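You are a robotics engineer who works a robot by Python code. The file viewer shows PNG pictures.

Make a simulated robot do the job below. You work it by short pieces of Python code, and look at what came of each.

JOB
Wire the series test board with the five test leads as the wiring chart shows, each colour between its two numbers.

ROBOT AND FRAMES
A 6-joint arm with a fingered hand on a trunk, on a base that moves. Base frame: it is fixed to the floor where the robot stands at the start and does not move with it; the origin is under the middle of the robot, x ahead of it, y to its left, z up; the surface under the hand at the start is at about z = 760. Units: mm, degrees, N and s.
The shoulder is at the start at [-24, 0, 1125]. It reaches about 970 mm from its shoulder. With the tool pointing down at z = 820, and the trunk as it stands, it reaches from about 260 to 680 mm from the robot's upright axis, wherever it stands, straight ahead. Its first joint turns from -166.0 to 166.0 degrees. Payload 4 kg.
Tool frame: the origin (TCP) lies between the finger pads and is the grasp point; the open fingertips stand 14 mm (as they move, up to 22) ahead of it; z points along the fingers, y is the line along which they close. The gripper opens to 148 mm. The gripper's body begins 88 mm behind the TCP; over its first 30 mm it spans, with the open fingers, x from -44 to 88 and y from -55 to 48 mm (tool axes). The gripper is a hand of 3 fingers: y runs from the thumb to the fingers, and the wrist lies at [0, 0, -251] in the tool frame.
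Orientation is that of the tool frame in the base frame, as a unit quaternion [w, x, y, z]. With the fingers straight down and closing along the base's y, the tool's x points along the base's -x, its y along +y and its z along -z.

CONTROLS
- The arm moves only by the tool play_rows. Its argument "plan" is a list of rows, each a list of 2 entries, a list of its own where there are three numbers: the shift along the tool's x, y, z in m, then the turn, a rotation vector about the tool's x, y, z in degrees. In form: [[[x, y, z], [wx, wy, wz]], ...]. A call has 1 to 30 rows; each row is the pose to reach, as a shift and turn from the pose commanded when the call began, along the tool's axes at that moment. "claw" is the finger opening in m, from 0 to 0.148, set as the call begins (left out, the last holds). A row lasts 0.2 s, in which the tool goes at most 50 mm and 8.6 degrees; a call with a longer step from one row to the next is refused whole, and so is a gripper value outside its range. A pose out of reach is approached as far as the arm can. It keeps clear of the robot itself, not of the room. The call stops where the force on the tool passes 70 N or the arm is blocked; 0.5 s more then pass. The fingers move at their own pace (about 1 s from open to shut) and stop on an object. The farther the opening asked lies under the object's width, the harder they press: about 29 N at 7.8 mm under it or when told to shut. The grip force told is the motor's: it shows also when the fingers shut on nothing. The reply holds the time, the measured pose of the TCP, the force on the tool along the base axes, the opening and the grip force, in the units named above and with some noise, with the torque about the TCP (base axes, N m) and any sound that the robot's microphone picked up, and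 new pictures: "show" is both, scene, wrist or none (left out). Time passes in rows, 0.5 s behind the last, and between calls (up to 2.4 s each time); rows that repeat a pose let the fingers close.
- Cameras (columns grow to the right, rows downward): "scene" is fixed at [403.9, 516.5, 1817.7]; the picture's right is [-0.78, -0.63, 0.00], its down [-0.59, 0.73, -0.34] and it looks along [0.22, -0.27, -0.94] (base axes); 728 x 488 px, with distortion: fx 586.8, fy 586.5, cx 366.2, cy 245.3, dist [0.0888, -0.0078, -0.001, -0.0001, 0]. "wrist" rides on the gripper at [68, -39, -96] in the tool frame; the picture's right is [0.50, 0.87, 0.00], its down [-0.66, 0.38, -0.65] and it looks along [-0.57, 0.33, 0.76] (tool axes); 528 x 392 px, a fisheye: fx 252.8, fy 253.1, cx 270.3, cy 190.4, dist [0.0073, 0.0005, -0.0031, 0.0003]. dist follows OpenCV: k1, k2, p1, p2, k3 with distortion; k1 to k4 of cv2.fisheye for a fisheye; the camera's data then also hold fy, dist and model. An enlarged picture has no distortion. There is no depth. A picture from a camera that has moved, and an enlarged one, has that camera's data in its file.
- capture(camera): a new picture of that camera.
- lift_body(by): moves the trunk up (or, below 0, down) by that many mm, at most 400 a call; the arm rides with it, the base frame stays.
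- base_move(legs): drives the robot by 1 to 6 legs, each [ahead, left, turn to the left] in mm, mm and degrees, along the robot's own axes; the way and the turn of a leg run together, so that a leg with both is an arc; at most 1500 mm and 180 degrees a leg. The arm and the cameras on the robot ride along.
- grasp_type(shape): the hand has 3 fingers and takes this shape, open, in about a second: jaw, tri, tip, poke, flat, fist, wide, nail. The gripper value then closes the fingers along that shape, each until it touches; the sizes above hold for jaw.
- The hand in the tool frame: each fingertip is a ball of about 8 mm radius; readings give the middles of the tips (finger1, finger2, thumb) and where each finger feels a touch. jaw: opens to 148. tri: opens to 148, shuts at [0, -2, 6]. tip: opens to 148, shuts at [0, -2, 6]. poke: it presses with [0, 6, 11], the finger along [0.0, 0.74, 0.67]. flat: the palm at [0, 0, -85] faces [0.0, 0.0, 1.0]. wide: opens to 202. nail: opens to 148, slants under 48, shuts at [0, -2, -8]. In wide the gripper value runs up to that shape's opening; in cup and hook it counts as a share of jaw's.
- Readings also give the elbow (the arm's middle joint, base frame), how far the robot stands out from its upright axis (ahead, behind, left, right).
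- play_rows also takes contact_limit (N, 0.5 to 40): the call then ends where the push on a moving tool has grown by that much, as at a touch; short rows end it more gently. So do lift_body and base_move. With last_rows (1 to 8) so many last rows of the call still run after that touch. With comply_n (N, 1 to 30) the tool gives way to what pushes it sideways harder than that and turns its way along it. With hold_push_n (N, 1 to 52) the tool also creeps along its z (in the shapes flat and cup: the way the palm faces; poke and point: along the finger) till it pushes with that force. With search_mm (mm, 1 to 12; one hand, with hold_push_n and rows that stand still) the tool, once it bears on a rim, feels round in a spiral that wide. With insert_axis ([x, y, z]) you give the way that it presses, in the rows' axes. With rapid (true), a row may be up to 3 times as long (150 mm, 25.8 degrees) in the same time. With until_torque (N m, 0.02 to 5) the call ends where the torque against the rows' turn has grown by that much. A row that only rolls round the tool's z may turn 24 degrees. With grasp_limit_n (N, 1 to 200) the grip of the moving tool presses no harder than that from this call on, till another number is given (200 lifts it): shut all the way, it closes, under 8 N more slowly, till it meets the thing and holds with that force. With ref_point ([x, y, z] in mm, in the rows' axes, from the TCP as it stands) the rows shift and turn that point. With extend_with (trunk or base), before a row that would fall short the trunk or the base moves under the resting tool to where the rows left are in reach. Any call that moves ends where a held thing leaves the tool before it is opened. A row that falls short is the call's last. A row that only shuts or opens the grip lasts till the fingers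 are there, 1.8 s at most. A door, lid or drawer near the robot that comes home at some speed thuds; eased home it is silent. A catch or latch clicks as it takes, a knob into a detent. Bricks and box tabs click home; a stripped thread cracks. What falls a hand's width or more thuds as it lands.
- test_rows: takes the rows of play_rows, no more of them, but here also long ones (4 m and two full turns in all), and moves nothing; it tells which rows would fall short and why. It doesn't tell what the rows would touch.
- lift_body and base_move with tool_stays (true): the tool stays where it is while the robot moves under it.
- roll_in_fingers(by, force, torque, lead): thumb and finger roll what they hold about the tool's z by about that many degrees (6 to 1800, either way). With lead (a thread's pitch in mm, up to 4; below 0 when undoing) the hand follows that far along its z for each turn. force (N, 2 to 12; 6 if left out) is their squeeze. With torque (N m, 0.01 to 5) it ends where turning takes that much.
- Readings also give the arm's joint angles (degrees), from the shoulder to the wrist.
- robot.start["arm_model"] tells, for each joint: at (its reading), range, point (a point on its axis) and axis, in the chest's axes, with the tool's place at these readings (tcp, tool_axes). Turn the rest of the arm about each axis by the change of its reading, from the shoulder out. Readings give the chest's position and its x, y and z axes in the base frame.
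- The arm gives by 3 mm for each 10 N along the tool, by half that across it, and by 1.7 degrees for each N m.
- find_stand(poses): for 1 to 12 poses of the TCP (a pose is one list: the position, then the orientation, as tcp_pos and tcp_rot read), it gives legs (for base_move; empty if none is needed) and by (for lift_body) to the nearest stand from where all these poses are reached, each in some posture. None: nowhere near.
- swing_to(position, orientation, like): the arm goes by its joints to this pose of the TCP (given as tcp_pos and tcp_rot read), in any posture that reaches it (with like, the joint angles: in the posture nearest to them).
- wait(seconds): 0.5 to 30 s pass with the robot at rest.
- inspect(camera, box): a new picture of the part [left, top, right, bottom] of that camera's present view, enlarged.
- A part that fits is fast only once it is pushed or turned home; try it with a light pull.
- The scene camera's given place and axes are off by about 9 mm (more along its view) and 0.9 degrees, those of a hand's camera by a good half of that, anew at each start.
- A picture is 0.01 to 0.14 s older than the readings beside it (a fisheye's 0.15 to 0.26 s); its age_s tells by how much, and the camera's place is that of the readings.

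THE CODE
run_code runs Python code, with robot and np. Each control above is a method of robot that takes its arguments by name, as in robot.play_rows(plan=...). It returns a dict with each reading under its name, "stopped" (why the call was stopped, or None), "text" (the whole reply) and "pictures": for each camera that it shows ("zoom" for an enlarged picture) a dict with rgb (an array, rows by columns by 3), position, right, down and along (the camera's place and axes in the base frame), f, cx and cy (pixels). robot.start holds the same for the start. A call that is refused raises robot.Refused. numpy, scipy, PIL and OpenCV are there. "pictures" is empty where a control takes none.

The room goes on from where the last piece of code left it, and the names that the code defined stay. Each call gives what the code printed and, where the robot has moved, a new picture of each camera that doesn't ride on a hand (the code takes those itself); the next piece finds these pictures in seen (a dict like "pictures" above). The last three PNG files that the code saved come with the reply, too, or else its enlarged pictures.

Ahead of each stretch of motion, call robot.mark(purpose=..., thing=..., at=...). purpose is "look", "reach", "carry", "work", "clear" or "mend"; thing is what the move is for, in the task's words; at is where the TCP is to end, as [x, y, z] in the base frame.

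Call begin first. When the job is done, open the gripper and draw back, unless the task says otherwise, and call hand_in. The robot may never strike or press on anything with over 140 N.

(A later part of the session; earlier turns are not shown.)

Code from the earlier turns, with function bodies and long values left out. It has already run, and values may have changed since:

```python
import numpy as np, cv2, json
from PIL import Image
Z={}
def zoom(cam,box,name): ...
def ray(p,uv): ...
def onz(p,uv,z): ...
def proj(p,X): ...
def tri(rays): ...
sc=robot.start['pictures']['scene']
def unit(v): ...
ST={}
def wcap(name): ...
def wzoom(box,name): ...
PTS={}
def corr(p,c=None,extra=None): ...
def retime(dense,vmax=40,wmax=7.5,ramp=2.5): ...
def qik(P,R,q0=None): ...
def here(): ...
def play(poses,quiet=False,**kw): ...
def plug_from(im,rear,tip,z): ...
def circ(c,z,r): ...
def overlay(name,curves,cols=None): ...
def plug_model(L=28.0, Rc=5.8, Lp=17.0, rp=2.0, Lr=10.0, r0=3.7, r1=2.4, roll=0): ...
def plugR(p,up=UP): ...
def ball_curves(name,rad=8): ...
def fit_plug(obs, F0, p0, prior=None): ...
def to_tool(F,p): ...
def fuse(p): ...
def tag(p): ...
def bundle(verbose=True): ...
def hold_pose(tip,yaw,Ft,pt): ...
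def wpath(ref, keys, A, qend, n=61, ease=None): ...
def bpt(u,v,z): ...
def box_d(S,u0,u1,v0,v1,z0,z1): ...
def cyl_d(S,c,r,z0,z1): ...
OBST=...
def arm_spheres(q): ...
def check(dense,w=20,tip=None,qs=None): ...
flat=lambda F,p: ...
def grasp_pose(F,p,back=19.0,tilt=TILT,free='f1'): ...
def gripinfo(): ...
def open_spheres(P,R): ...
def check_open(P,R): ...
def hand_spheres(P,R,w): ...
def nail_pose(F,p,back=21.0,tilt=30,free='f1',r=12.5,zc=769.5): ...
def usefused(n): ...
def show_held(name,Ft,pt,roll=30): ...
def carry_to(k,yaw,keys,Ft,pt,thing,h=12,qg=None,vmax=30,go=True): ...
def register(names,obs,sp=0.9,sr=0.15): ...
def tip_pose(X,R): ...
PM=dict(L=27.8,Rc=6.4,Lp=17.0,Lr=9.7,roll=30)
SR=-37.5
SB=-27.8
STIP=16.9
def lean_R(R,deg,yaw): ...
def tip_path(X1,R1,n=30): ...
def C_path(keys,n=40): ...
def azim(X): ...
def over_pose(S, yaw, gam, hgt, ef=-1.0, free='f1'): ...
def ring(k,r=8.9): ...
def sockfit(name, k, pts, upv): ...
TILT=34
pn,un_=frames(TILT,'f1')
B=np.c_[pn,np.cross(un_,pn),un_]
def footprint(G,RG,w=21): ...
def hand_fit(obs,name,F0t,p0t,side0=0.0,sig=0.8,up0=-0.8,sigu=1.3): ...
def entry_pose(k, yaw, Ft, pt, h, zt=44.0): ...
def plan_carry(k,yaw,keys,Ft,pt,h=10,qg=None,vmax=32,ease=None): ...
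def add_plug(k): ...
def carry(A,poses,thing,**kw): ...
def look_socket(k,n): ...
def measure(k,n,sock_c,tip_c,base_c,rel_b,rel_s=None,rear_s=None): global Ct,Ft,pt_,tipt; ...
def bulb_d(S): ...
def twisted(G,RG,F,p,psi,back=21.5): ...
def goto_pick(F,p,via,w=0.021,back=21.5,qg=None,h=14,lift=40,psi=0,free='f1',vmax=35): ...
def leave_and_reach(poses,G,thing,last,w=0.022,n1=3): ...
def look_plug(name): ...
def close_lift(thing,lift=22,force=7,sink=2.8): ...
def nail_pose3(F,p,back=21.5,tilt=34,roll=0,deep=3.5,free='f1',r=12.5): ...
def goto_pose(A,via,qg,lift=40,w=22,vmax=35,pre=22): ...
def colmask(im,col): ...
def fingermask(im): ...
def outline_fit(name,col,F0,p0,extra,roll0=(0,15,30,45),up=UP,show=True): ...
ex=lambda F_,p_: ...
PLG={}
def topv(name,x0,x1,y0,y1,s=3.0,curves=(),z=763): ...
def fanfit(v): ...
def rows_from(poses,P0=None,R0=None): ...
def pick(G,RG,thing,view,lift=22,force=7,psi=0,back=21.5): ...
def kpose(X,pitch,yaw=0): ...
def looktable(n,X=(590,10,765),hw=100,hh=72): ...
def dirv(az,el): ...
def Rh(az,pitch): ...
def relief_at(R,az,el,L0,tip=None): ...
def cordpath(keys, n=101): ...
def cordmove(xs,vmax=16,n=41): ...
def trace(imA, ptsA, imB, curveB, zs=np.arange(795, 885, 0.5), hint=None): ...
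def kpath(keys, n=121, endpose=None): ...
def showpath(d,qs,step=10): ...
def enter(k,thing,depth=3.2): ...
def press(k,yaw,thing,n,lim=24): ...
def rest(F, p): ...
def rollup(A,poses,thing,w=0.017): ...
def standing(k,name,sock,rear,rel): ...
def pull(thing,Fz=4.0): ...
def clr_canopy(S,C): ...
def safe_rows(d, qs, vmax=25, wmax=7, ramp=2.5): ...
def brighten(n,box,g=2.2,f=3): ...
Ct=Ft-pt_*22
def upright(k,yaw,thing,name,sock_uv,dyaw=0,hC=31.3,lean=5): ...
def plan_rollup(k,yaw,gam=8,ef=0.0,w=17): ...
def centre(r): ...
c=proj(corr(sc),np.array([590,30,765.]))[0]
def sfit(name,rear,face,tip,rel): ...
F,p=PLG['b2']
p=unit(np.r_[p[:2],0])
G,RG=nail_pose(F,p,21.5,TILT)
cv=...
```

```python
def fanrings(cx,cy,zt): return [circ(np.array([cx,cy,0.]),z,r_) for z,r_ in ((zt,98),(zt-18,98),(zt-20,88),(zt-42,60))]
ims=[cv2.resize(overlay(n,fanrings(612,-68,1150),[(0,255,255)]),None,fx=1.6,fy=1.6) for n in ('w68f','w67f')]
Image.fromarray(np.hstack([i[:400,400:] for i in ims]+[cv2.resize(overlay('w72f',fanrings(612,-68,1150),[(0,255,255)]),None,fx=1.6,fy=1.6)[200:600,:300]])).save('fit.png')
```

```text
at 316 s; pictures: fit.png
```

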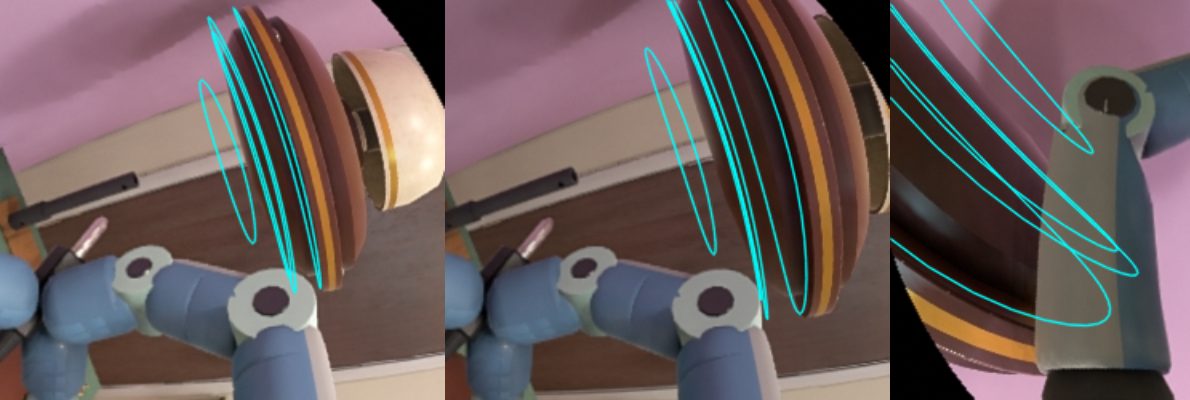

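```python
OBST['fan']=lambda S:cyl_d(S,np.array([611,-67]),105,1117,1500)
Gt,Rt=twisted(G,RG,F,p,-12); A=(Gt+[0,0,16],Rt); q1,e=qik(*A,np.array([23,56,0,89,77,32,-68.])); print(q1)
q0=ST['q'][4:]; P0=ST['P']
keys=[(0,q0,P0),(0.1,q0,P0+[-2,0,45]),(0.2,q0+[1,1,3],P0+[-10,-8,78]),(0.36,q0+(q1[4:]-q0)*0.25,(575,390,905)),(0.62,q0+(q1[4:]-q0)*0.68,(585,215,885)),(0.86,q0+(q1[4:]-q0)*0.97,A[0]+[-2,8,32]),(1,q1[4:],A[0])]
d,qs=kpath(keys,n=121,endpose=A); check(d[8:],22,qs=qs[8:]); poses=retime(d,vmax=38,wmax=8,ramp=2); print(len(poses),robot.test_rows(plan=rows_from(poses[:30]))['text'].split('\n')[0])
print([P.round(0).tolist() for P,R in poses])
```

```text
[ 23.19  53.79   0.    90.3   75.56  32.59 -65.73]
clear: {'table': (13.2, 1.0), 'fan': (13.7, 0.79), 'plug2': (16.7, 0.0), 'plug4': (10.2, 0.0), 'root2': (10.7, 0.0), 'root4': (12.1, 0.0), 'plug3': (6.5, 0.0), 'root3': (7.6, 0.02)}
28 every row is in reach
[[611.0, 484.0, 821.0], [610.0, 484.0, 849.0], [604.0, 478.0, 885.0], [594.0, 463.0, 896.0], [588.0, 447.0, 900.0], [582.0, 431.0, 902.0], [578.0, 415.0, 904.0], [576.0, 399.0, 905.0], [575.0, 383.0, 905.0], [575.0, 367.0, 904.0], [576.0, 351.0, 904.0], [576.0, 335.0, 902.0], [577.0, 318.0, 901.0], [578.0, 302.0, 899.0], [579.0, 286.0, 897.0], [580.0, 269.0, 895.0], [581.0, 253.0, 892.0], [583.0, 236.0, 889.0], [584.0, 220.0, 886.0], [587.0, 204.0, 882.0], [590.0, 187.0, 876.0], [594.0, 171.0, 868.0], [600.0, 154.0, 859.0], [605.0, 137.0, 848.0], [611.0, 120.0, 835.0], [617.0, 104.0, 817.0], [619.0, 95.0, 792.0], [620.0, 94.0, 782.0]]
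at 316 s; pictures: scene
```

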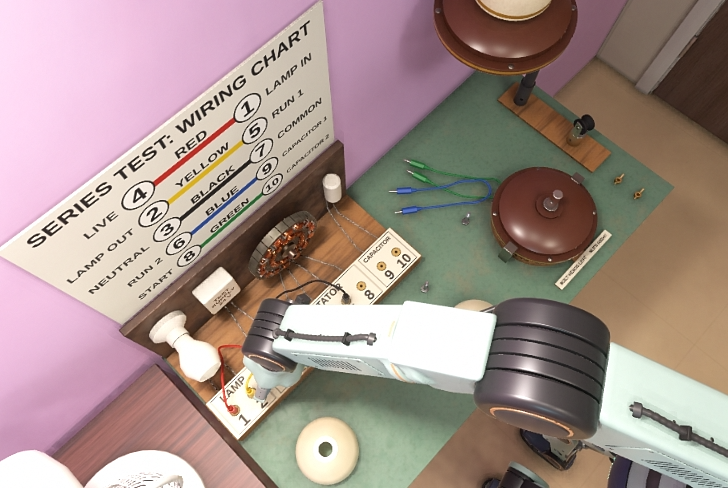

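```python
keys[4]=(0.62,keys[4][1],(588,218,868)); keys[5]=(0.86,keys[5][1],A[0]+[-1,14,26])
d,qs=kpath(keys,n=121,endpose=A); check(d[8:],22,qs=qs[8:]); poses=retime(d,vmax=36,wmax=8,ramp=2); print(len(poses))
r=leave_and_reach(poses,G,'blue test lead','black test lead'); look_plug('w110')
u=proj(corr(sc),np.array([610,430,820.]))[0]; zoom('scene',[int(u[0]-85),int(u[1]-65),int(u[0]+85),int(u[1]+65)],'s110')
```

```text
clear: {'table': (13.2, 1.0), 'strip': (25.8, 0.75), 'fan': (18.3, 0.78), 'plug2': (16.7, 0.0), 'plug4': (10.2, 0.0), 'root2': (10.7, 0.0), 'root4': (12.1, 0.0), 'plug3': (6.5, 0.0), 'root3': (7.6, 0.02)}
28
time: 323.3 | tcp_pos: [620.9, 94.1, 784.0] | tcp_rot: [-0.016, 0.801, 0.522, 0.293] | ft_force: [0.2, -0.6, 1.0] | wrist_torque: [-0.02, -0.01, -0.02] | width: 22.7 | grip_force: 0.1 | fingertips: [[16.4, 10.3, -8.4], [-16.6, 9.6, -8.2], [-0.3, -18.8, -8.0]] | joint angles: [23.2, 53.9, 0.0, 89.7, 74.6, 33.0, -65.1] | joints allow a turn about the tool's z of: [230.0, -100.0]
hand off goal [ 1.86 -1.52 17.64]
at 323 s; pictures: scene, w110f.png, fit.png, s110.png
```

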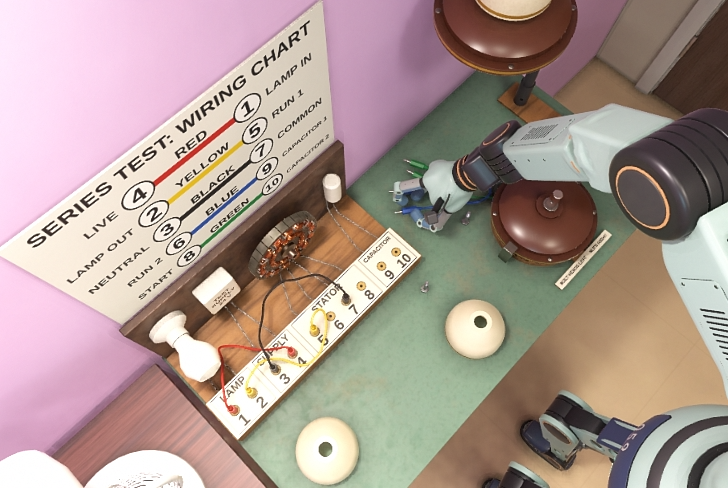

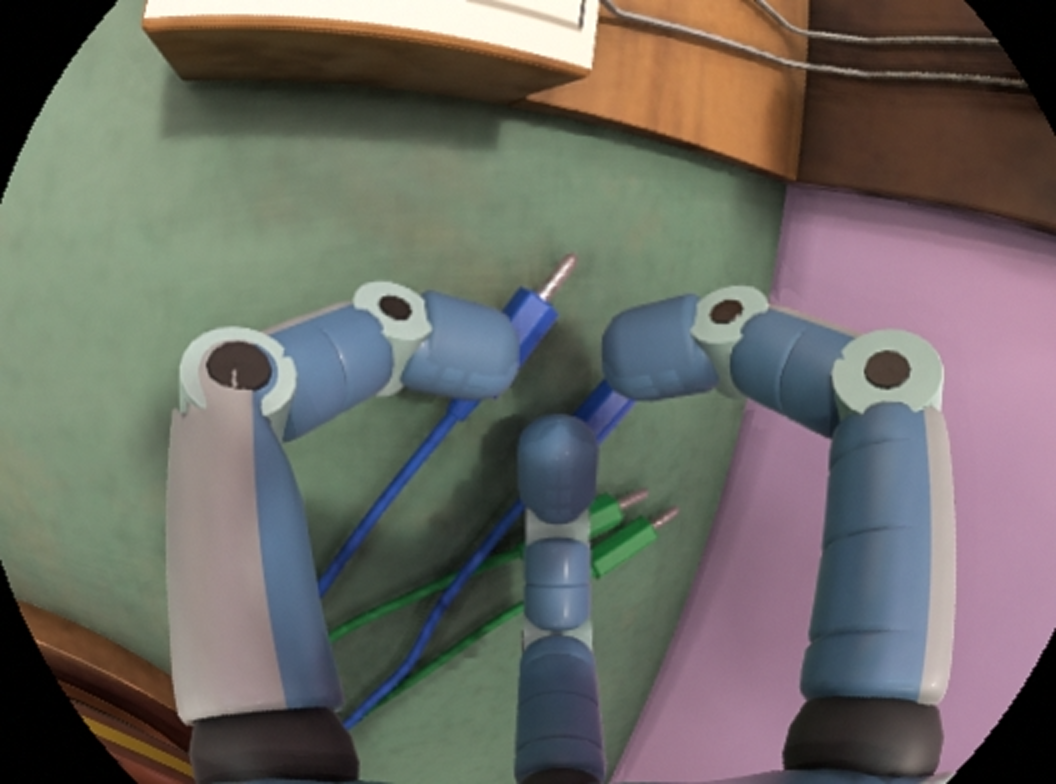

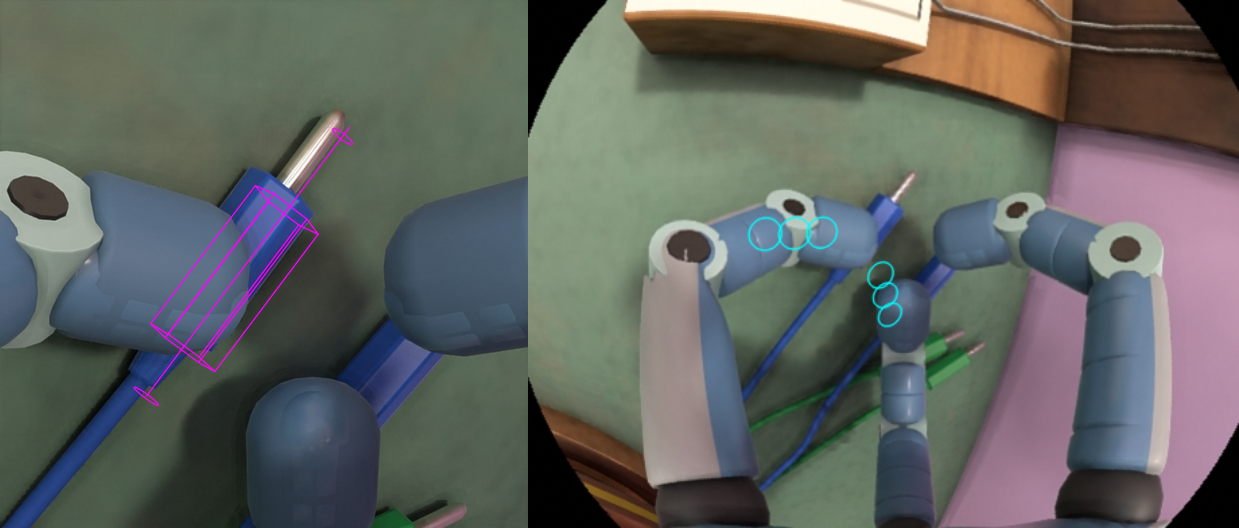

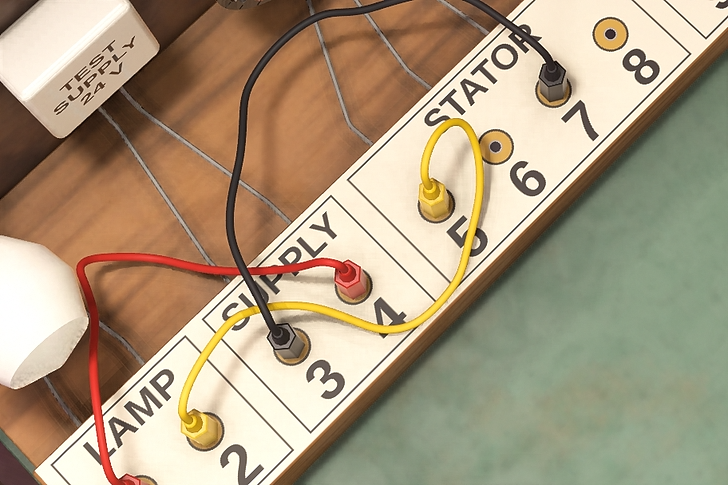

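```python
F,p=fit_plug([('w110',STIP,(339,112)),('w110',SR,(139,381)),('w110',None,(286,186)),('w110',0,(279,195))],F,p,flat); print(F,p); p=unit(np.r_[p[:2],0])
Image.fromarray(overlay('w110',[F+c@plugR(p).T for c in plug_model(**PM)],[(255,0,255)])).save('fit.png')
G,RG=nail_pose(F,p,back=21.0,tilt=TILT); G,RG=twisted(G,RG,F,p,-3,21.0)
ok=pick(G,RG,'blue test lead','w110',psi=-9,back=21.0)
wzoom([225,110,345,240],'w111'); wcap('w111f')
```

```text
res [ 1.1 -0.5 -0.4  0.9  0.3 -0.1 -0.1 -0.1  0.2] sd [0.31 0.25 0.46] [0.72 0.57]
[625.05 107.25 765.2 ] [0.67 0.75 0.  ]
touch [ 0.14 -1.14  2.64] stopped in row 13: the force on the tool changed by as much as was asked; the commanded pose now lies on the row's line, as far along as the tool got [-0.8, -0.7, 0.6]
tips [[11.3, -0.7, 17.8], [-12.9, -16.2, 1.2], [-12.5, 16.1, 1.2]] touch [None, None, [-24.7, 34.9, -8.2]]
closed [ 0.74 -0.34  0.04] [-1.1, 0.2, 0.9] 10.9 2.5
tips [[0.3, -0.1, 14.1], [-10.2, -12.0, 4.5], [-11.0, 12.4, 2.9]] touch [[-0.4, -2.7, 4.8], [-7.1, -5.5, -2.3], [-9.5, 5.4, -2.4]]
grip [0.0, 1.3, 2.8] 11.9 7.0
tips [[2.9, -0.1, 13.4], [-10.0, -12.1, 4.6], [-11.0, 12.4, 2.9]] touch [[1.9, -0.6, 4.6], [-7.6, -5.6, -1.4], [-9.7, 5.2, -2.1]]
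time: 329.9 | tcp_pos: [619.4, 98.8, 787.1] | tcp_rot: [-0.035, 0.759, 0.581, 0.291] | ft_force: [0.6, 0.0, -0.5] | wrist_torque: [-0.01, -0.04, 0.0] | width: 11.0 | grip_force: 6.8 | fingertips: [[8.5, 5.0, -9.5], [-11.0, 7.6, -9.4], [-0.3, -14.5, -8.6]] | touch: [[2.8, 2.4, -3.0], [-9.5, 1.0, -2.7], [-5.3, -9.2, -3.1]] | joint angles: [23.8, 55.0, 0.0, 86.2, 66.5, 37.8, -64.8] | joints allow a turn about the tool's z of: [230.0, -100.0]
tips [[2.9, -0.1, 13.4], [-10.0, -12.1, 4.6], [-11.0, 12.4, 2.9]] touch [[1.3, -0.7, 4.5], [-7.9, -5.6, -2.1], [-9.4, 5.3, -2.6]]
at 330 s; pictures: scene, fit.png, w111.png, w111f.png
```

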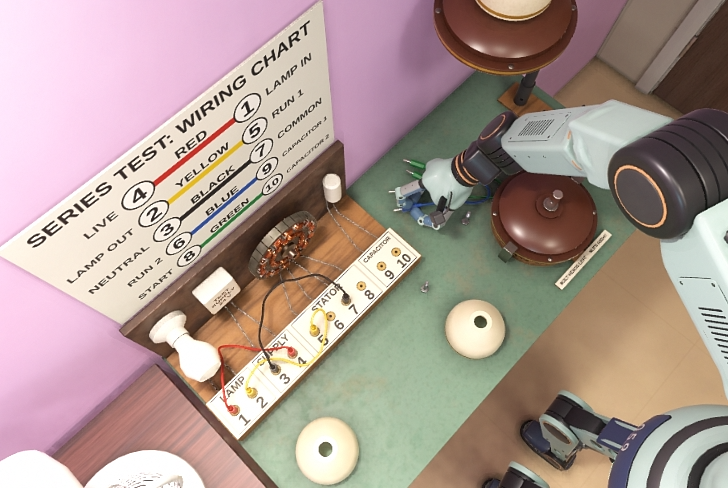

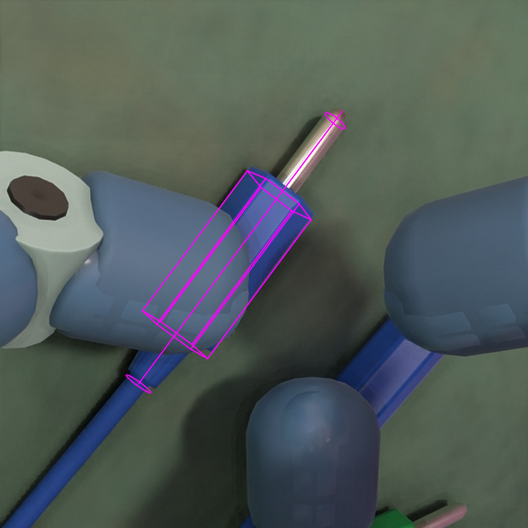

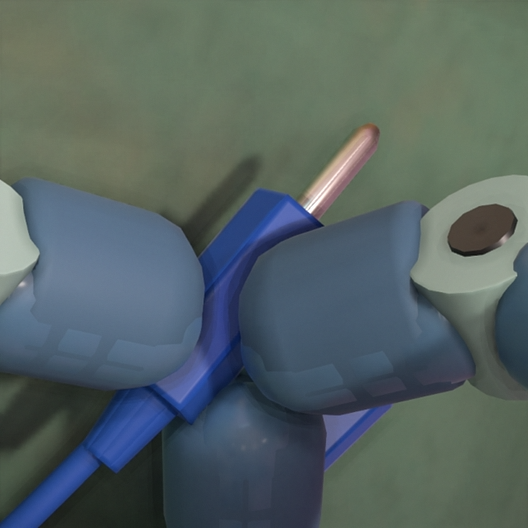

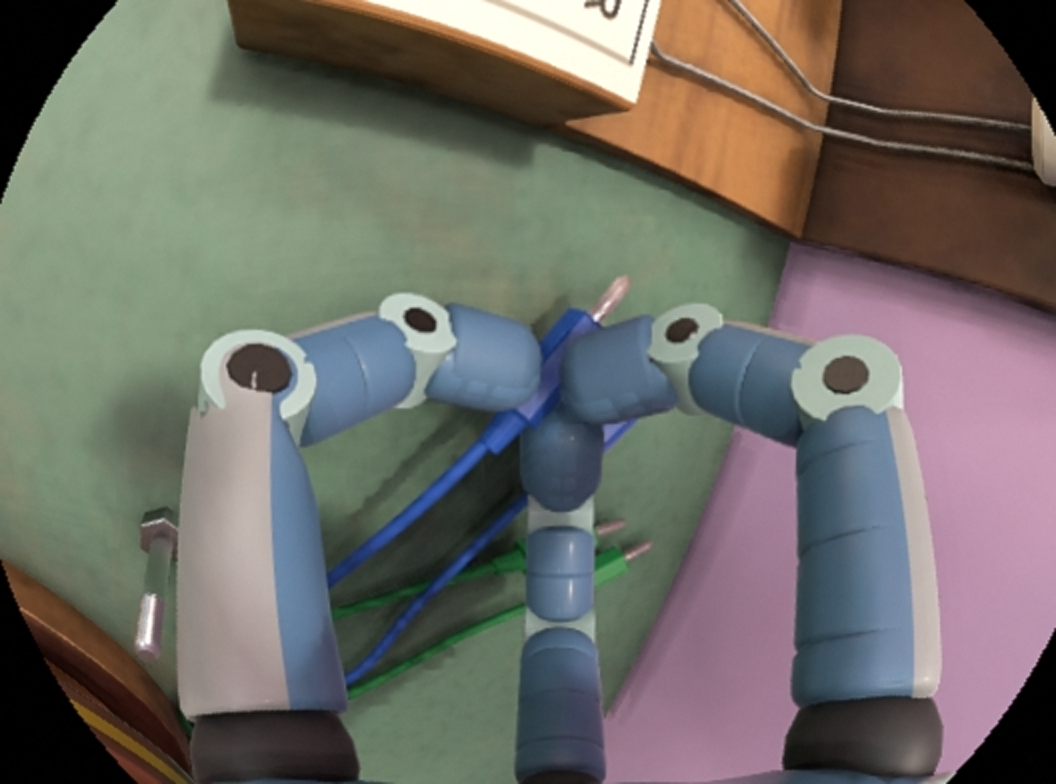

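```python
Ft,pt_=hand_fit([('w111',STIP,(375,127)),('w111',SR,(100,458)),('w111',None,(308,206))],'w111',B@[13,0,0],pn); tipt=Ft+pt_*17; relt=Ft+pt_*SR
A=entry_pose(9,3,Ft,pt_,14); qe,e=qik(*A,[0,45,0,110,0,-25,-115]); print(A[0],qe)
q=ST['q'].copy(); KS=[]
for P_,az,pi in [((630,112,835),50,-14),((636,135,905),62,-32),((625,152,990),100,-42),((605,158,1075),140,-52),((570,192,1138),165,-56),((480,300,1138),180,-56),((400,362,1088),192,-55),((394,366,1052),195,-55),((420,345,1012),195,-58)]:
    q,e=qik(np.array(P_,float),Rh(az,pi),q); print(P_,q.round(0),round(e,2)); KS.append((q[4:].copy(),P_))
```

```text
res [-0.3 -0.1 -0.  -0.2 -0.3 -0.1  0.2 -0.3] sd [0.43 0.28 0.6 ] [1.23 1.68]
face [13.95  2.24 -2.56] dir [ 0.99  0.09 -0.08] angle to z 51.7
[586.23 228.8  845.  ] [   1.77   39.      0.    121.46   -6.52  -32.13 -111.3 ]
(630, 112, 835) [ 18.  50.   0.  80.  33.  40. -33.] 0.0
(636, 135, 905) [ 10.  47.   0.  69.   4.  56. -14.] 0.0
(625, 152, 990) [  4.  37.   0.  73.  -8.  61. -40.] 0.0
(605, 158, 1075) [  3.  21.   0.  88. -14.  50. -75.] 0.0
(570, 192, 1138) [   2.    9.    0.   97.   -6.   45. -103.] 0.0
(480, 300, 1138) [ -11.   -4.    0.  114.   -8.   41. -104.] 0.0
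(400, 362, 1088) [ -22.   -9.    0.  129.  -11.   32. -102.] 0.0
(394, 366, 1052) [ -22.   -6.    0.  133.  -12.   25. -105.] 0.0
(420, 345, 1012) [ -16.    0.    0.  135.  -10.   14. -110.] 0.0
at 330 s; pictures: none, as the robot has not moved
```

```python
q0=ST['q'][4:]
keys=[(0,q0,ST['P']),(0.07,(38,43,-42),(632,130,813)),(0.15,(8,54,-28),(638,152,880)),(0.24,(-6,59,-44),(626,156,985)),(0.33,(-11,51,-76),(605,160,1075)),(0.41,(-8,45,-100),(570,194,1138)),(0.52,(-8,41,-104),(480,300,1138)),
      (0.61,(-11,32,-103),(402,360,1088)),(0.655,(-12,25,-105),(396,364,1052)),(0.71,(-10,14,-109),(422,343,1012)),(0.8,(-8,-6,-111),(490,290,952)),(0.89,(-7,-22,-111),(552,245,902)),(0.955,(-7,-29,-111),(580,231,872)),(1,qe[4:],A[0])]
d,qs=kpath(keys,n=201,endpose=A); showpath(d,qs,12); check(d[::2],6,tip=tipt,qs=qs[::2])
print([round(OBST['fan'](np.vstack([hand_spheres(*d[i],6),arm_spheres(qs[i])])).min()) for i in range(0,80,4)])
DP,DQ=d,qs
```

```text
0 [619.  99. 787.] [ 24.  55.   0.  86.  66.  38. -65.] pin az 50.0 g [-0.    0.01 -1.  ]
12 [631. 126. 808.] [ 19.  54.   0.  78.  42.  42. -44.] pin az 60.0 g [ 0.16 -0.02 -0.99]
24 [637. 147. 851.] [ 12.  51.   0.  71.  17.  50. -31.] pin az 74.0 g [ 0.38 -0.01 -0.93]
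36 [636. 154. 913.] [  7.  46.   0.  70.   2.  56. -31.] pin az 88.0 g [ 0.55  0.01 -0.84]
48 [626. 156. 985.] [  5.  37.   0.  74.  -6.  59. -44.] pin az 108.0 g [ 0.65  0.02 -0.76]
60 [ 613.  158. 1047.] [  4.  27.   0.  82. -10.  54. -65.] pin az 133.0 g [ 0.73  0.03 -0.68]
72 [ 594.  168. 1105.] [  3.  17.   0.  91. -10.  49. -87.] pin az 158.0 g [ 0.8   0.01 -0.6 ]
84 [ 564.  201. 1138.] [   1.    8.    0.   99.   -8.   45. -101.] pin az 175.0 g [ 0.83 -0.   -0.55]
96 [ 516.  261. 1138.] [  -6.    1.    0.  108.   -8.   43. -103.] pin az -175.0 g [ 0.83 -0.01 -0.56]
108 [ 461.  317. 1134.] [ -13.   -6.    0.  117.   -8.   40. -104.] pin az -168.0 g [ 0.83  0.01 -0.56]
120 [ 406.  358. 1095.] [ -21.   -9.    0.  128.  -11.   33. -103.] pin az -159.0 g [ 0.82  0.   -0.57]
132 [ 396.  364. 1048.] [ -21.   -5.    0.  133.  -12.   24. -105.] pin az -154.0 g [ 0.82 -0.01 -0.57]
144 [ 428.  338. 1005.] [ -15.    2.    0.  135.  -10.   12. -109.] pin az -157.0 g [ 0.85  0.01 -0.52]
156 [475. 302. 964.] [  -8.   11.    0.  134.   -8.   -2. -111.] pin az -163.0 g [ 0.9   0.03 -0.44]
168 [520. 267. 929.] [  -3.   20.    0.  131.   -7.  -14. -111.] pin az -169.0 g [ 0.93  0.05 -0.35]
180 [557. 242. 897.] [   0.   28.    0.  127.   -7.  -23. -111.] pin az -173.0 g [ 0.96  0.07 -0.27]
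192 [581. 231. 869.] [   2.   35.    0.  123.   -7.  -29. -111.] pin az -176.0 g [ 0.97  0.07 -0.22]
clear: {'table': (20.0, 0.0), 'strip': (11.9, 1.0), 'base': (15.8, 0.04), 'panel': (31.8, 0.17), 'fan': (-12.3, 0.08), 'boltA': (30.8, 1.0)}
[12, 3, -4, -6, -12, -8, 4, 24, 40, 54, 66, 76, 83, 87, 80, 70, 65, 66, 71, 81]
at 330 s; pictures: none, as the robot has not moved
```

```python
q=ST['q'].copy(); W=[]
for P_,az,pi in [((632,122,803),50,-18),((638,150,850),60,-33),((636,158,915),82,-38),((626,158,990),112,-44)]:
    q,e=qik(np.array(P_,float),Rh(az,pi),q); W.append((q[4:].copy(),P_)); print(q.round(0))
keys[1:4]=[(0.065,)+W[0],(0.125,)+W[1],(0.185,)+W[2],(0.25,)+W[3]]
d,qs=kpath(keys,n=201,endpose=A); check(d[::2],6,tip=tipt,qs=qs[::2])
print([round(OBST['fan'](np.vstack([hand_spheres(*d[i],6),arm_spheres(qs[i])])).min()) for i in range(0,80,4)])
DP,DQ=d,qs; print(len(retime(DP[:73],vmax=24,wmax=7)),len(retime(DP[72:],vmax=26,wmax=7)))
```

```text
[ 16.  53.   0.  77.  27.  38. -26.]
[ 8. 52.  0. 69.  3. 51. -9.]
[  5.  46.   0.  69.  -4.  58. -25.]
[  3.  36.   0.  76. -10.  57. -50.]
clear: {'table': (20.0, 0.0), 'strip': (11.9, 1.0), 'base': (12.8, 0.07), 'panel': (25.9, 0.16), 'capacitor': (27.5, 0.11), 'fan': (-2.2, 0.03), 'boltA': (30.8, 1.0)}
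[12, 0, -2, 1, 10, 28, 47, 59, 69, 77, 85, 92, 92, 92, 81, 70, 65, 66, 71, 81]
22 29
at 330 s; pictures: none, as the robot has not moved
```

```python
q=ST['q'].copy(); W=[]
for P_,az,pi in [((620,117,788),47,-6),((627,140,812),48,-20),((636,156,858),60,-33),((636,160,918),82,-38),((626,158,990),112,-44)]:
    q,e=qik(np.array(P_,float),Rh(az,pi),q); W.append((q[4:].copy(),P_))
keys2=[keys[0],(0.035,)+W[0],(0.08,)+W[1],(0.135,)+W[2],(0.19,)+W[3],(0.25,)+W[4]]+keys[5:]
d,qs=kpath(keys2,n=201,endpose=A); check(d[:100],6,tip=tipt,qs=qs[:100])
print([round(OBST['fan'](np.vstack([hand_spheres(*d[i],6),arm_spheres(qs[i])])).min()) for i in range(0,40,2)])
DP,DQ=d,qs
```

```text
clear: {'table': (20.0, 0.0), 'strip': (13.3, 0.15), 'base': (5.9, 0.11), 'panel': (27.3, 0.34), 'capacitor': (30.6, 0.25), 'fan': (9.8, 0.12)}
[12, 12, 11, 11, 10, 10, 10, 12, 18, 25, 30, 36, 44, 52, 58, 64, 69, 73, 77, 81]
at 330 s; pictures: none, as the robot has not moved
```

```python
poses=retime(DP[:76],vmax=24,wmax=7,ramp=2.5); print(len(poses),robot.test_rows(plan=rows_from(poses[:30]))['text'].split('\n')[0])
robot.mark(purpose='carry',thing='blue test lead',at=A[0].round().tolist())
r=play(poses); gripinfo(); looktable(112,(600,50,765),80,58)
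```

```text
22 every row is in reach
time: 334.6 | tcp_pos: [586.5, 173.9, 1121.4] | tcp_rot: [0.156, -0.04, 0.984, -0.077] | ft_force: [0.0, -0.8, -0.2] | wrist_torque: [0.05, 0.0, -0.01] | width: 12.5 | grip_force: 4.6 | fingertips: [[9.1, 5.8, -9.4], [-9.8, 7.2, -9.3], [-0.3, -14.5, -8.6]] | touch: [[4.9, 3.0, -1.9], [-8.6, 0.3, -2.6], [-4.5, -9.9, -5.4]] | joint angles: [3.0, 13.7, 0.0, 92.3, -9.0, 48.0, -92.7] | joints allow a turn about the tool's z of: [260.0, -80.0]
tips [[3.7, -0.5, 13.8], [-9.3, -11.1, 5.0], [-11.0, 12.4, 2.9]] touch [[3.7, -0.1, 4.8], [-7.5, -4.6, -1.9], [-10.4, 6.3, -0.5]]
at 335 s; pictures: scene, w112f.png, s112.png
```

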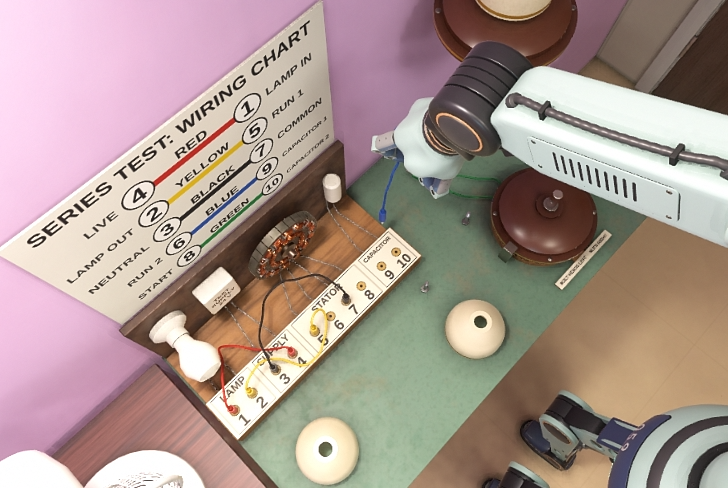

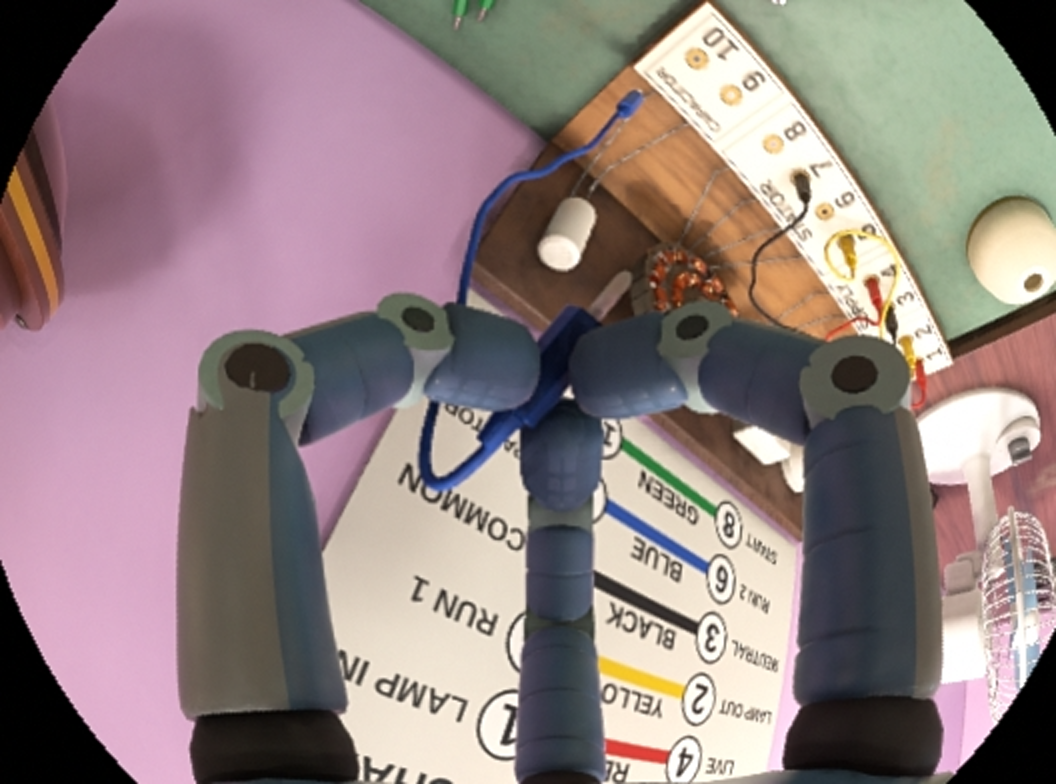

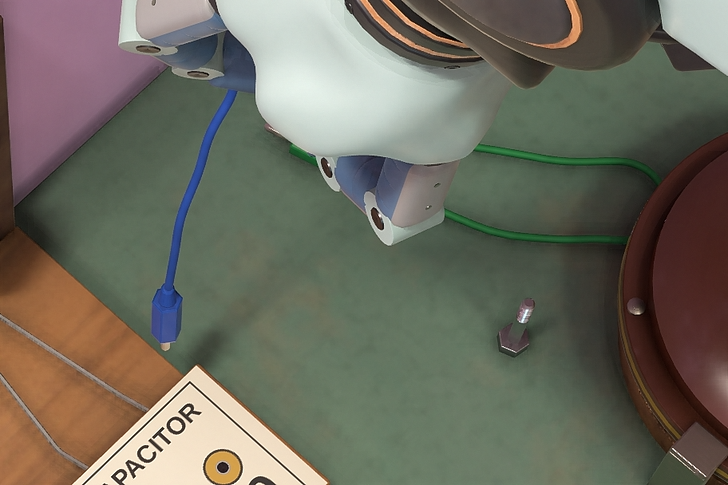

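```python
X,e=tri([ray(corr(Z['s112']),(166,350)),ray(corr(Z['w112f']),(321,47))]); print('hanging tip',X,e,X-ST['P'])
keys3=[(0.375,ST['q'][4:],ST['P']),(0.42,(-8,45,-100),(565,200,1140))]+keys[6:]
d,qs=kpath(keys3,n=201,endpose=A); check(d[::3],6,tip=tipt,qs=qs[::3]); poses=safe_rows(d,qs,27,7,3)
r=carry(A,poses,'blue test lead'); looktable(113,(520,300,790),85,62); look_socket(9,114)
```

```text
hanging tip [621.91 174.61 836.13] [np.float64(2.0500137402869645), np.float64(2.0500137402869396)] [  35.41    0.71 -285.27]
Traceback (most recent call last):
  File "code217", line 3, in <module>
    d,qs=kpath(keys3,n=201,endpose=A); check(d[::3],6,tip=tipt,qs=qs[::3]); poses=safe_rows(d,qs,27,7,3)
         ~~~~~^^^^^^^^^^^^^^^^^^^^^^^
  File "code145", line 3, in kpath
    ts=[k[0] for k in keys]; fq=PchipInterpolator(ts,np.array([k[1] for k in keys],float)); fx=PchipInterpolator(ts,np.array([k[2] for k in keys],float))
                                ~~~~~~~~~~~~~~~~~^^^^^^^^^^^^^^^^^^^^^^^^^^^^^^^^^^^^^^^^^
ValueError: `x` must be strictly increasing sequence.
at 335 s; pictures: none, as the robot has not moved
```

```python
keys3=[(0.375,ST['q'][4:],ST['P']),(0.42,(-8,45,-100),(565,200,1138))]+[k for k in keys if k[0]>0.5]
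d,qs=kpath(keys3,n=201,endpose=A); check(d[::3],6,tip=tipt,qs=qs[::3]); poses=safe_rows(d,qs,27,7,3)
r=carry(A,poses,'blue test lead'); looktable(113,(520,300,790),85,62); look_socket(9,114)
```

```text
clear: {'strip': (15.9, 1.0), 'boltA': (34.2, 1.0)}
26 rows, least |q6| 2.8 every row is in reach
time: 341.7 | tcp_pos: [588.8, 228.1, 846.4] | tcp_rot: [0.368, -0.216, 0.902, -0.065] | ft_force: [-0.1, 0.8, -0.1] | wrist_torque: [-0.01, -0.01, -0.01] | width: 11.5 | grip_force: 7.1 | fingertips: [[7.8, 4.8, -10.5], [-10.3, 7.0, -9.6], [-0.3, -14.5, -8.6]] | touch: [[3.2, 2.3, -3.1], [-8.6, 0.1, -2.9], [-3.3, -9.6, -5.0]] | joint angles: [1.9, 39.0, 0.0, 120.9, -7.4, -31.4, -110.8] | joints allow a turn about the tool's z of: [280.0, -60.0]
tips [[1.7, -0.3, 13.8], [-9.9, -11.2, 4.9], [-11.0, 12.4, 2.9]] touch [[1.5, -0.4, 4.8], [-7.8, -4.4, -1.7], [-9.1, 6.7, -0.1]]
off [ 2.57 -0.7   1.4 ]
w114b socket predicted at [448.  40.]
w114c socket predicted at [355. 172.]
at 342 s; pictures: scene, w114b.png, w114c.png, s114.png
```

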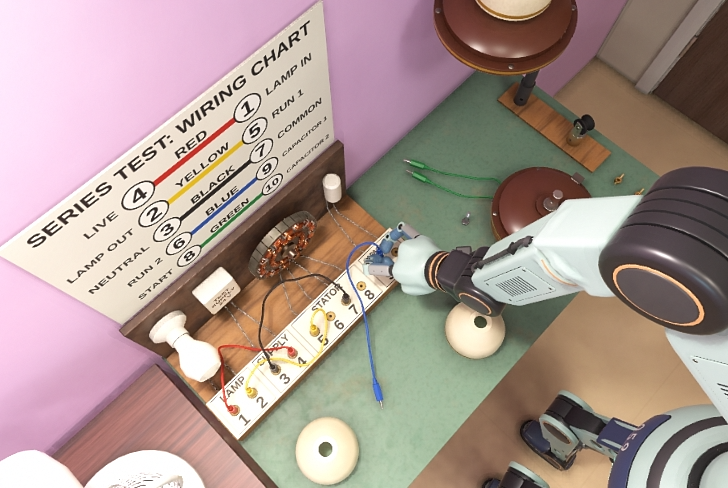

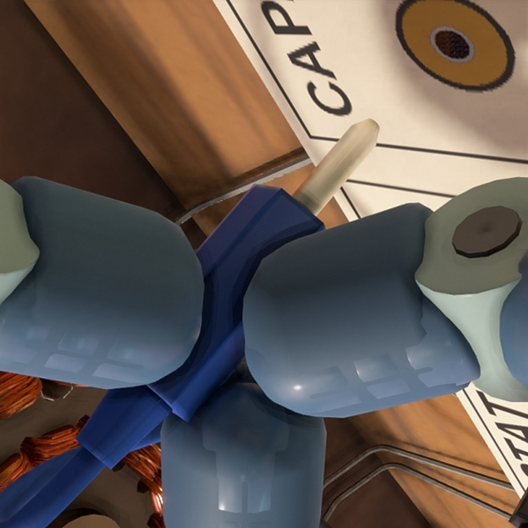

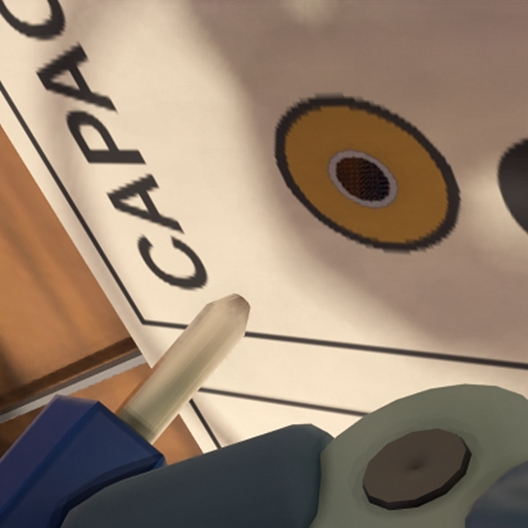

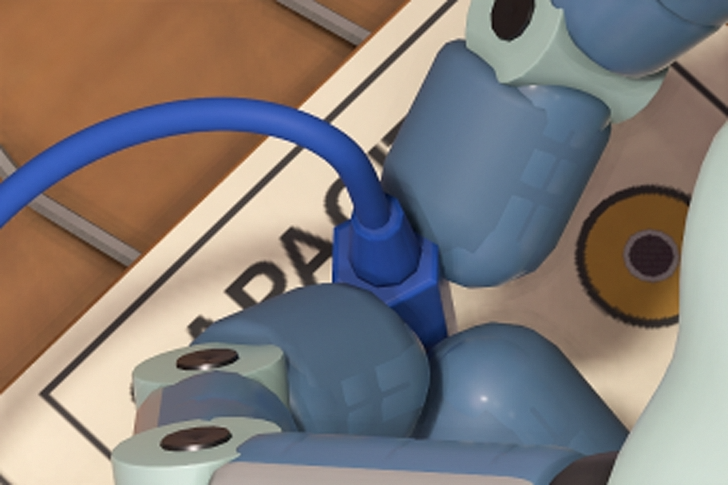

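```python
measure(9,114,(362,179),(243,297),(135,425),(94,455),(377,215),(385,260))
enter(9,'blue test lead'); wzoom([225,110,345,240],'w115b'); wzoom([280,110,340,170],'w115c')
```

```text
reg [ 0.4  -0.67 -0.14 -0.01 -0.01  0.  ] [-0.09 -0.09]
res [-0.4 -0.2 -0.7  2.   0.1  0.1  0.3 -0.3 -2.7 -0.1 -0.1 -0. ] sd [0.36 0.27 0.29] [0.55 0.62]
face [14.05  3.42 -1.68] dir [ 0.99  0.08 -0.09] angle to z 50.9
tip-S [ 2.14 -1.6  15.15] dir [-0.12 -0.   -0.99]
time: 343.9 | tcp_pos: [585.2, 229.4, 829.6] | tcp_rot: [0.368, -0.216, 0.902, -0.065] | ft_force: [0.8, 0.2, -0.4] | wrist_torque: [-0.04, 0.02, 0.0] | width: 11.8 | grip_force: 7.1 | fingertips: [[9.0, 4.7, -10.4], [-11.4, 7.3, -9.7], [-0.3, -14.5, -8.6]] | touch: [[3.4, 2.7, -3.4], [-8.8, 0.0, -2.9], [-3.6, -9.3, -3.4]] | joint angles: [1.8, 41.2, 0.0, 120.8, -6.8, -33.6, -111.4] | joints allow a turn about the tool's z of: [280.0, -60.0] | stopped in row 8: the force on the tool changed by as much as was asked; the commanded pose now lies on the row's line, as far along as the tool got
tips [[2.6, 0.4, 14.3], [-10.6, -12.0, 4.6], [-11.0, 12.4, 2.9]] touch [[1.7, -0.6, 5.2], [-7.9, -4.4, -1.9], [-8.3, 6.3, -1.5]]
tip-S [-1.76 -0.49 -1.44]
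at 344 s; pictures: scene, w115b.png, w115c.png
```

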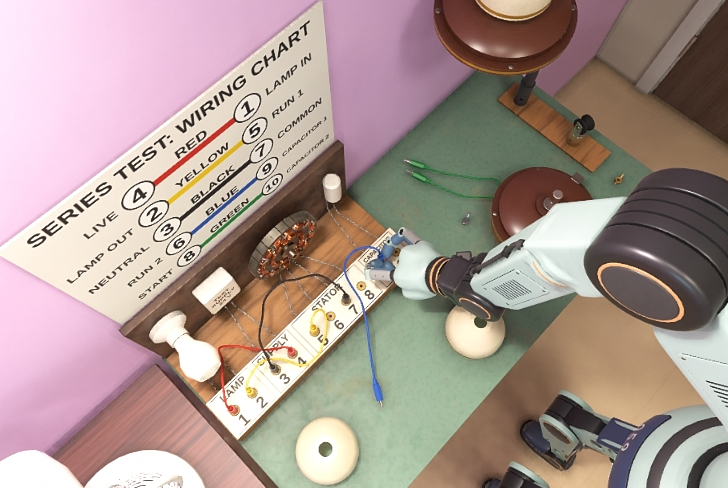

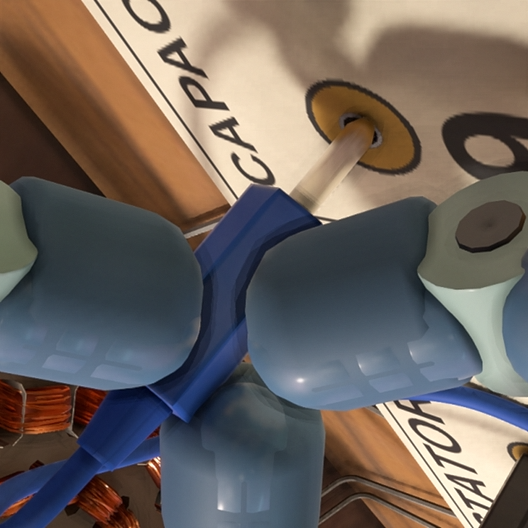

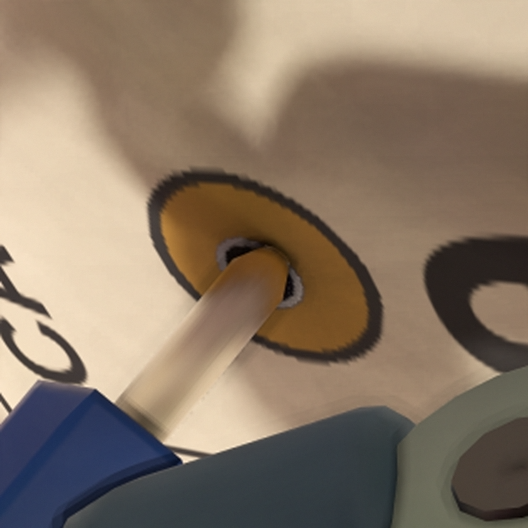

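```python
register(['w115b','w115c'],[('w115c','S9',(260,273))]); usefused('w115cr')
c=corr(Z['w115cr']); 
for dz in (0,-1): print(dz,onz(c,(276,252),PTS['S9'][2]+dz)-PTS['S9'])
print('model tip',ST['P']+ST['R']@tipt-PTS['S9'],proj(c,ST['P']+ST['R']@tipt))
Image.fromarray(brighten('w115c',(190,200,340,350),1.4,5)).save('z.png')
```

```text
reg [ 0.29 -0.57 -0.2  -0.01 -0.    0.  ] [-0.05 -0.06]
0 [-2.53 -1.84  0.  ]
-1 [-1.21 -0.83 -1.  ]
model tip [-1.8  -0.49 -1.37] [[288.54 251.61]]
at 344 s; pictures: z.png
```

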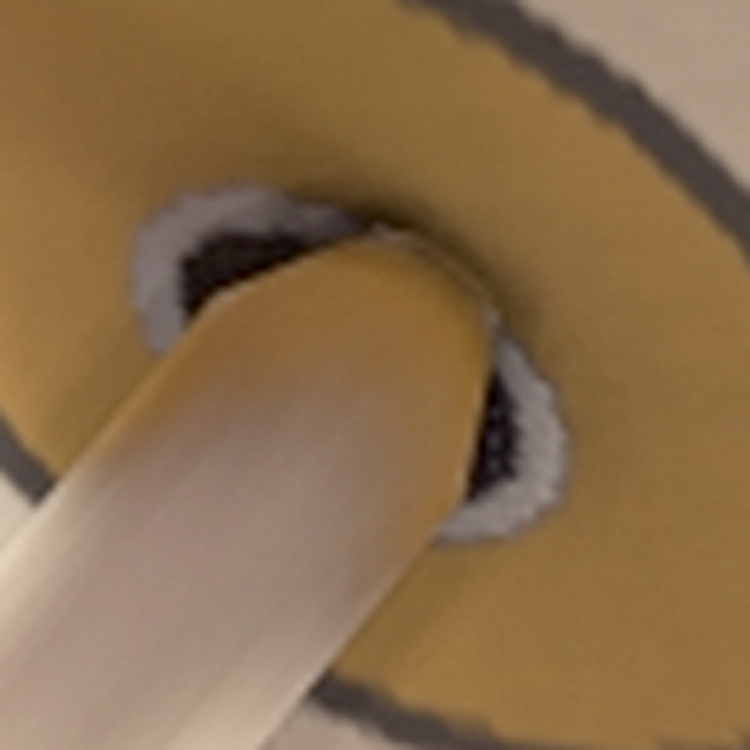

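```python
Xt=onz(c,(274,257),PTS['S9'][2]); dv=PTS['S9']-Xt; print(dv)
dt=ST['R'].T@(Xt-ST['P'])-tipt; Ft=Ft+dt; tipt=tipt+dt; Ct=Ct+dt*0.3
P0,R0=here()
poses=[(P0+dv*a+[0,0,z],R0) for a,z in ((0.3,1.0),(0.9,1.0),(1,0),(1,-1),(1,-2),(1,-3))]
robot.mark(purpose='work',thing='blue test lead',at=poses[-1][0].round().tolist())
r=play(poses,contact_limit=2.2); gripinfo(); print('tip-S',ST['P']+ST['R']@tipt-PTS['S9'])
wzoom([225,110,345,240],'w116b'); wzoom([280,110,340,170],'w116c')
```

```text
[2.09 1.41 0.  ]
time: 345.6 | tcp_pos: [587.8, 231.1, 825.6] | tcp_rot: [0.368, -0.216, 0.902, -0.065] | ft_force: [-0.3, 0.3, 2.0] | wrist_torque: [-0.03, -0.01, -0.01] | width: 12.1 | grip_force: 5.7 | fingertips: [[9.4, 6.1, -8.8], [-11.4, 7.3, -9.7], [-0.3, -14.5, -8.6]] | touch: [[4.6, 3.2, -0.7], [-8.7, -0.9, -2.5], [-3.7, -9.3, -3.9]] | joint angles: [1.6, 41.9, 0.0, 120.2, -6.6, -33.6, -111.5] | joints allow a turn about the tool's z of: [280.0, -60.0]
tips [[4.4, -0.6, 13.6], [-10.6, -12.0, 4.6], [-11.0, 12.4, 2.9]] touch [[4.2, -0.5, 3.7], [-8.0, -3.6, -2.4], [-8.7, 6.2, -1.2]]
tip-S [ 0.55  0.29 -4.07]
at 346 s; pictures: scene, w116b.png, w116c.png
```

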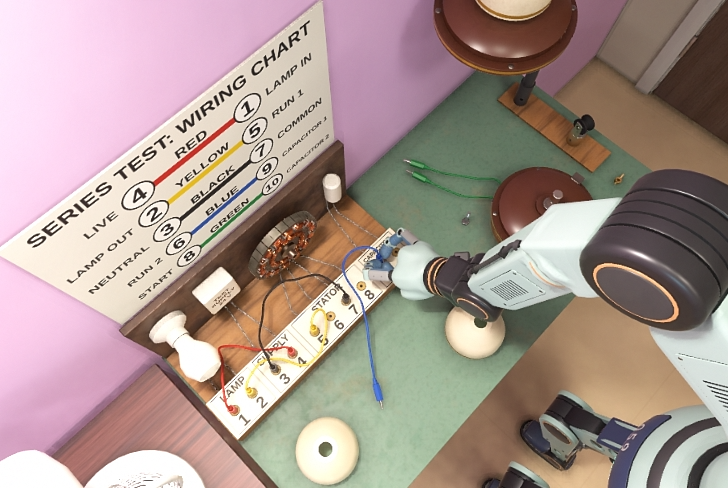

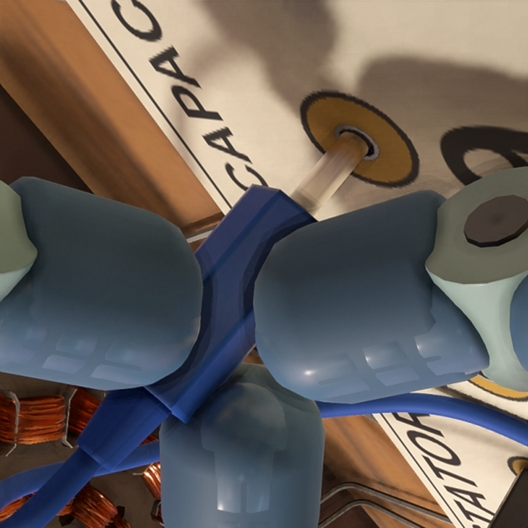

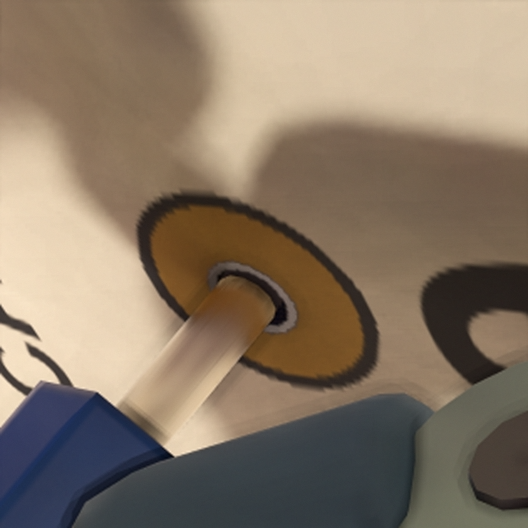

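```python
upright(9,3,'blue test lead','w116c',(253,297)); wzoom([225,110,345,240],'w117b')
```

```text
reg [ 0.69 -0.6   0.32 -0.01 -0.01  0.  ] [-0.11 -0.03]
C-S [ 5.23  0.54 34.58]
clear: {'strip': (3.1, 1.0), 'base': (25.1, 1.0), 'boltA': (17.7, 1.0)}
time: 347.3 | tcp_pos: [582.9, 231.6, 824.6] | tcp_rot: [0.331, -0.216, 0.916, -0.059] | ft_force: [1.0, 1.0, 1.4] | wrist_torque: [0.02, -0.03, 0.0] | width: 12.0 | grip_force: 7.1 | fingertips: [[6.4, 3.5, -11.3], [-11.4, 7.3, -9.7], [-0.3, -14.5, -8.6]] | touch: [-, [-9.6, 1.2, -3.5], [-2.5, -8.1, -4.4]] | joint angles: [1.4, 40.6, 0.0, 119.0, -6.8, -26.7, -110.7] | joints allow a turn about the tool's z of: [280.0, -60.0]
tips [[-0.3, 0.2, 13.4], [-10.6, -12.0, 4.6], [-11.0, 12.4, 2.9]] touch [None, [-8.4, -5.8, -1.4], [-7.6, 5.8, 0.2]]
C-S [ 1.22  1.55 32.57]
at 347 s; pictures: scene, w117b.png
```

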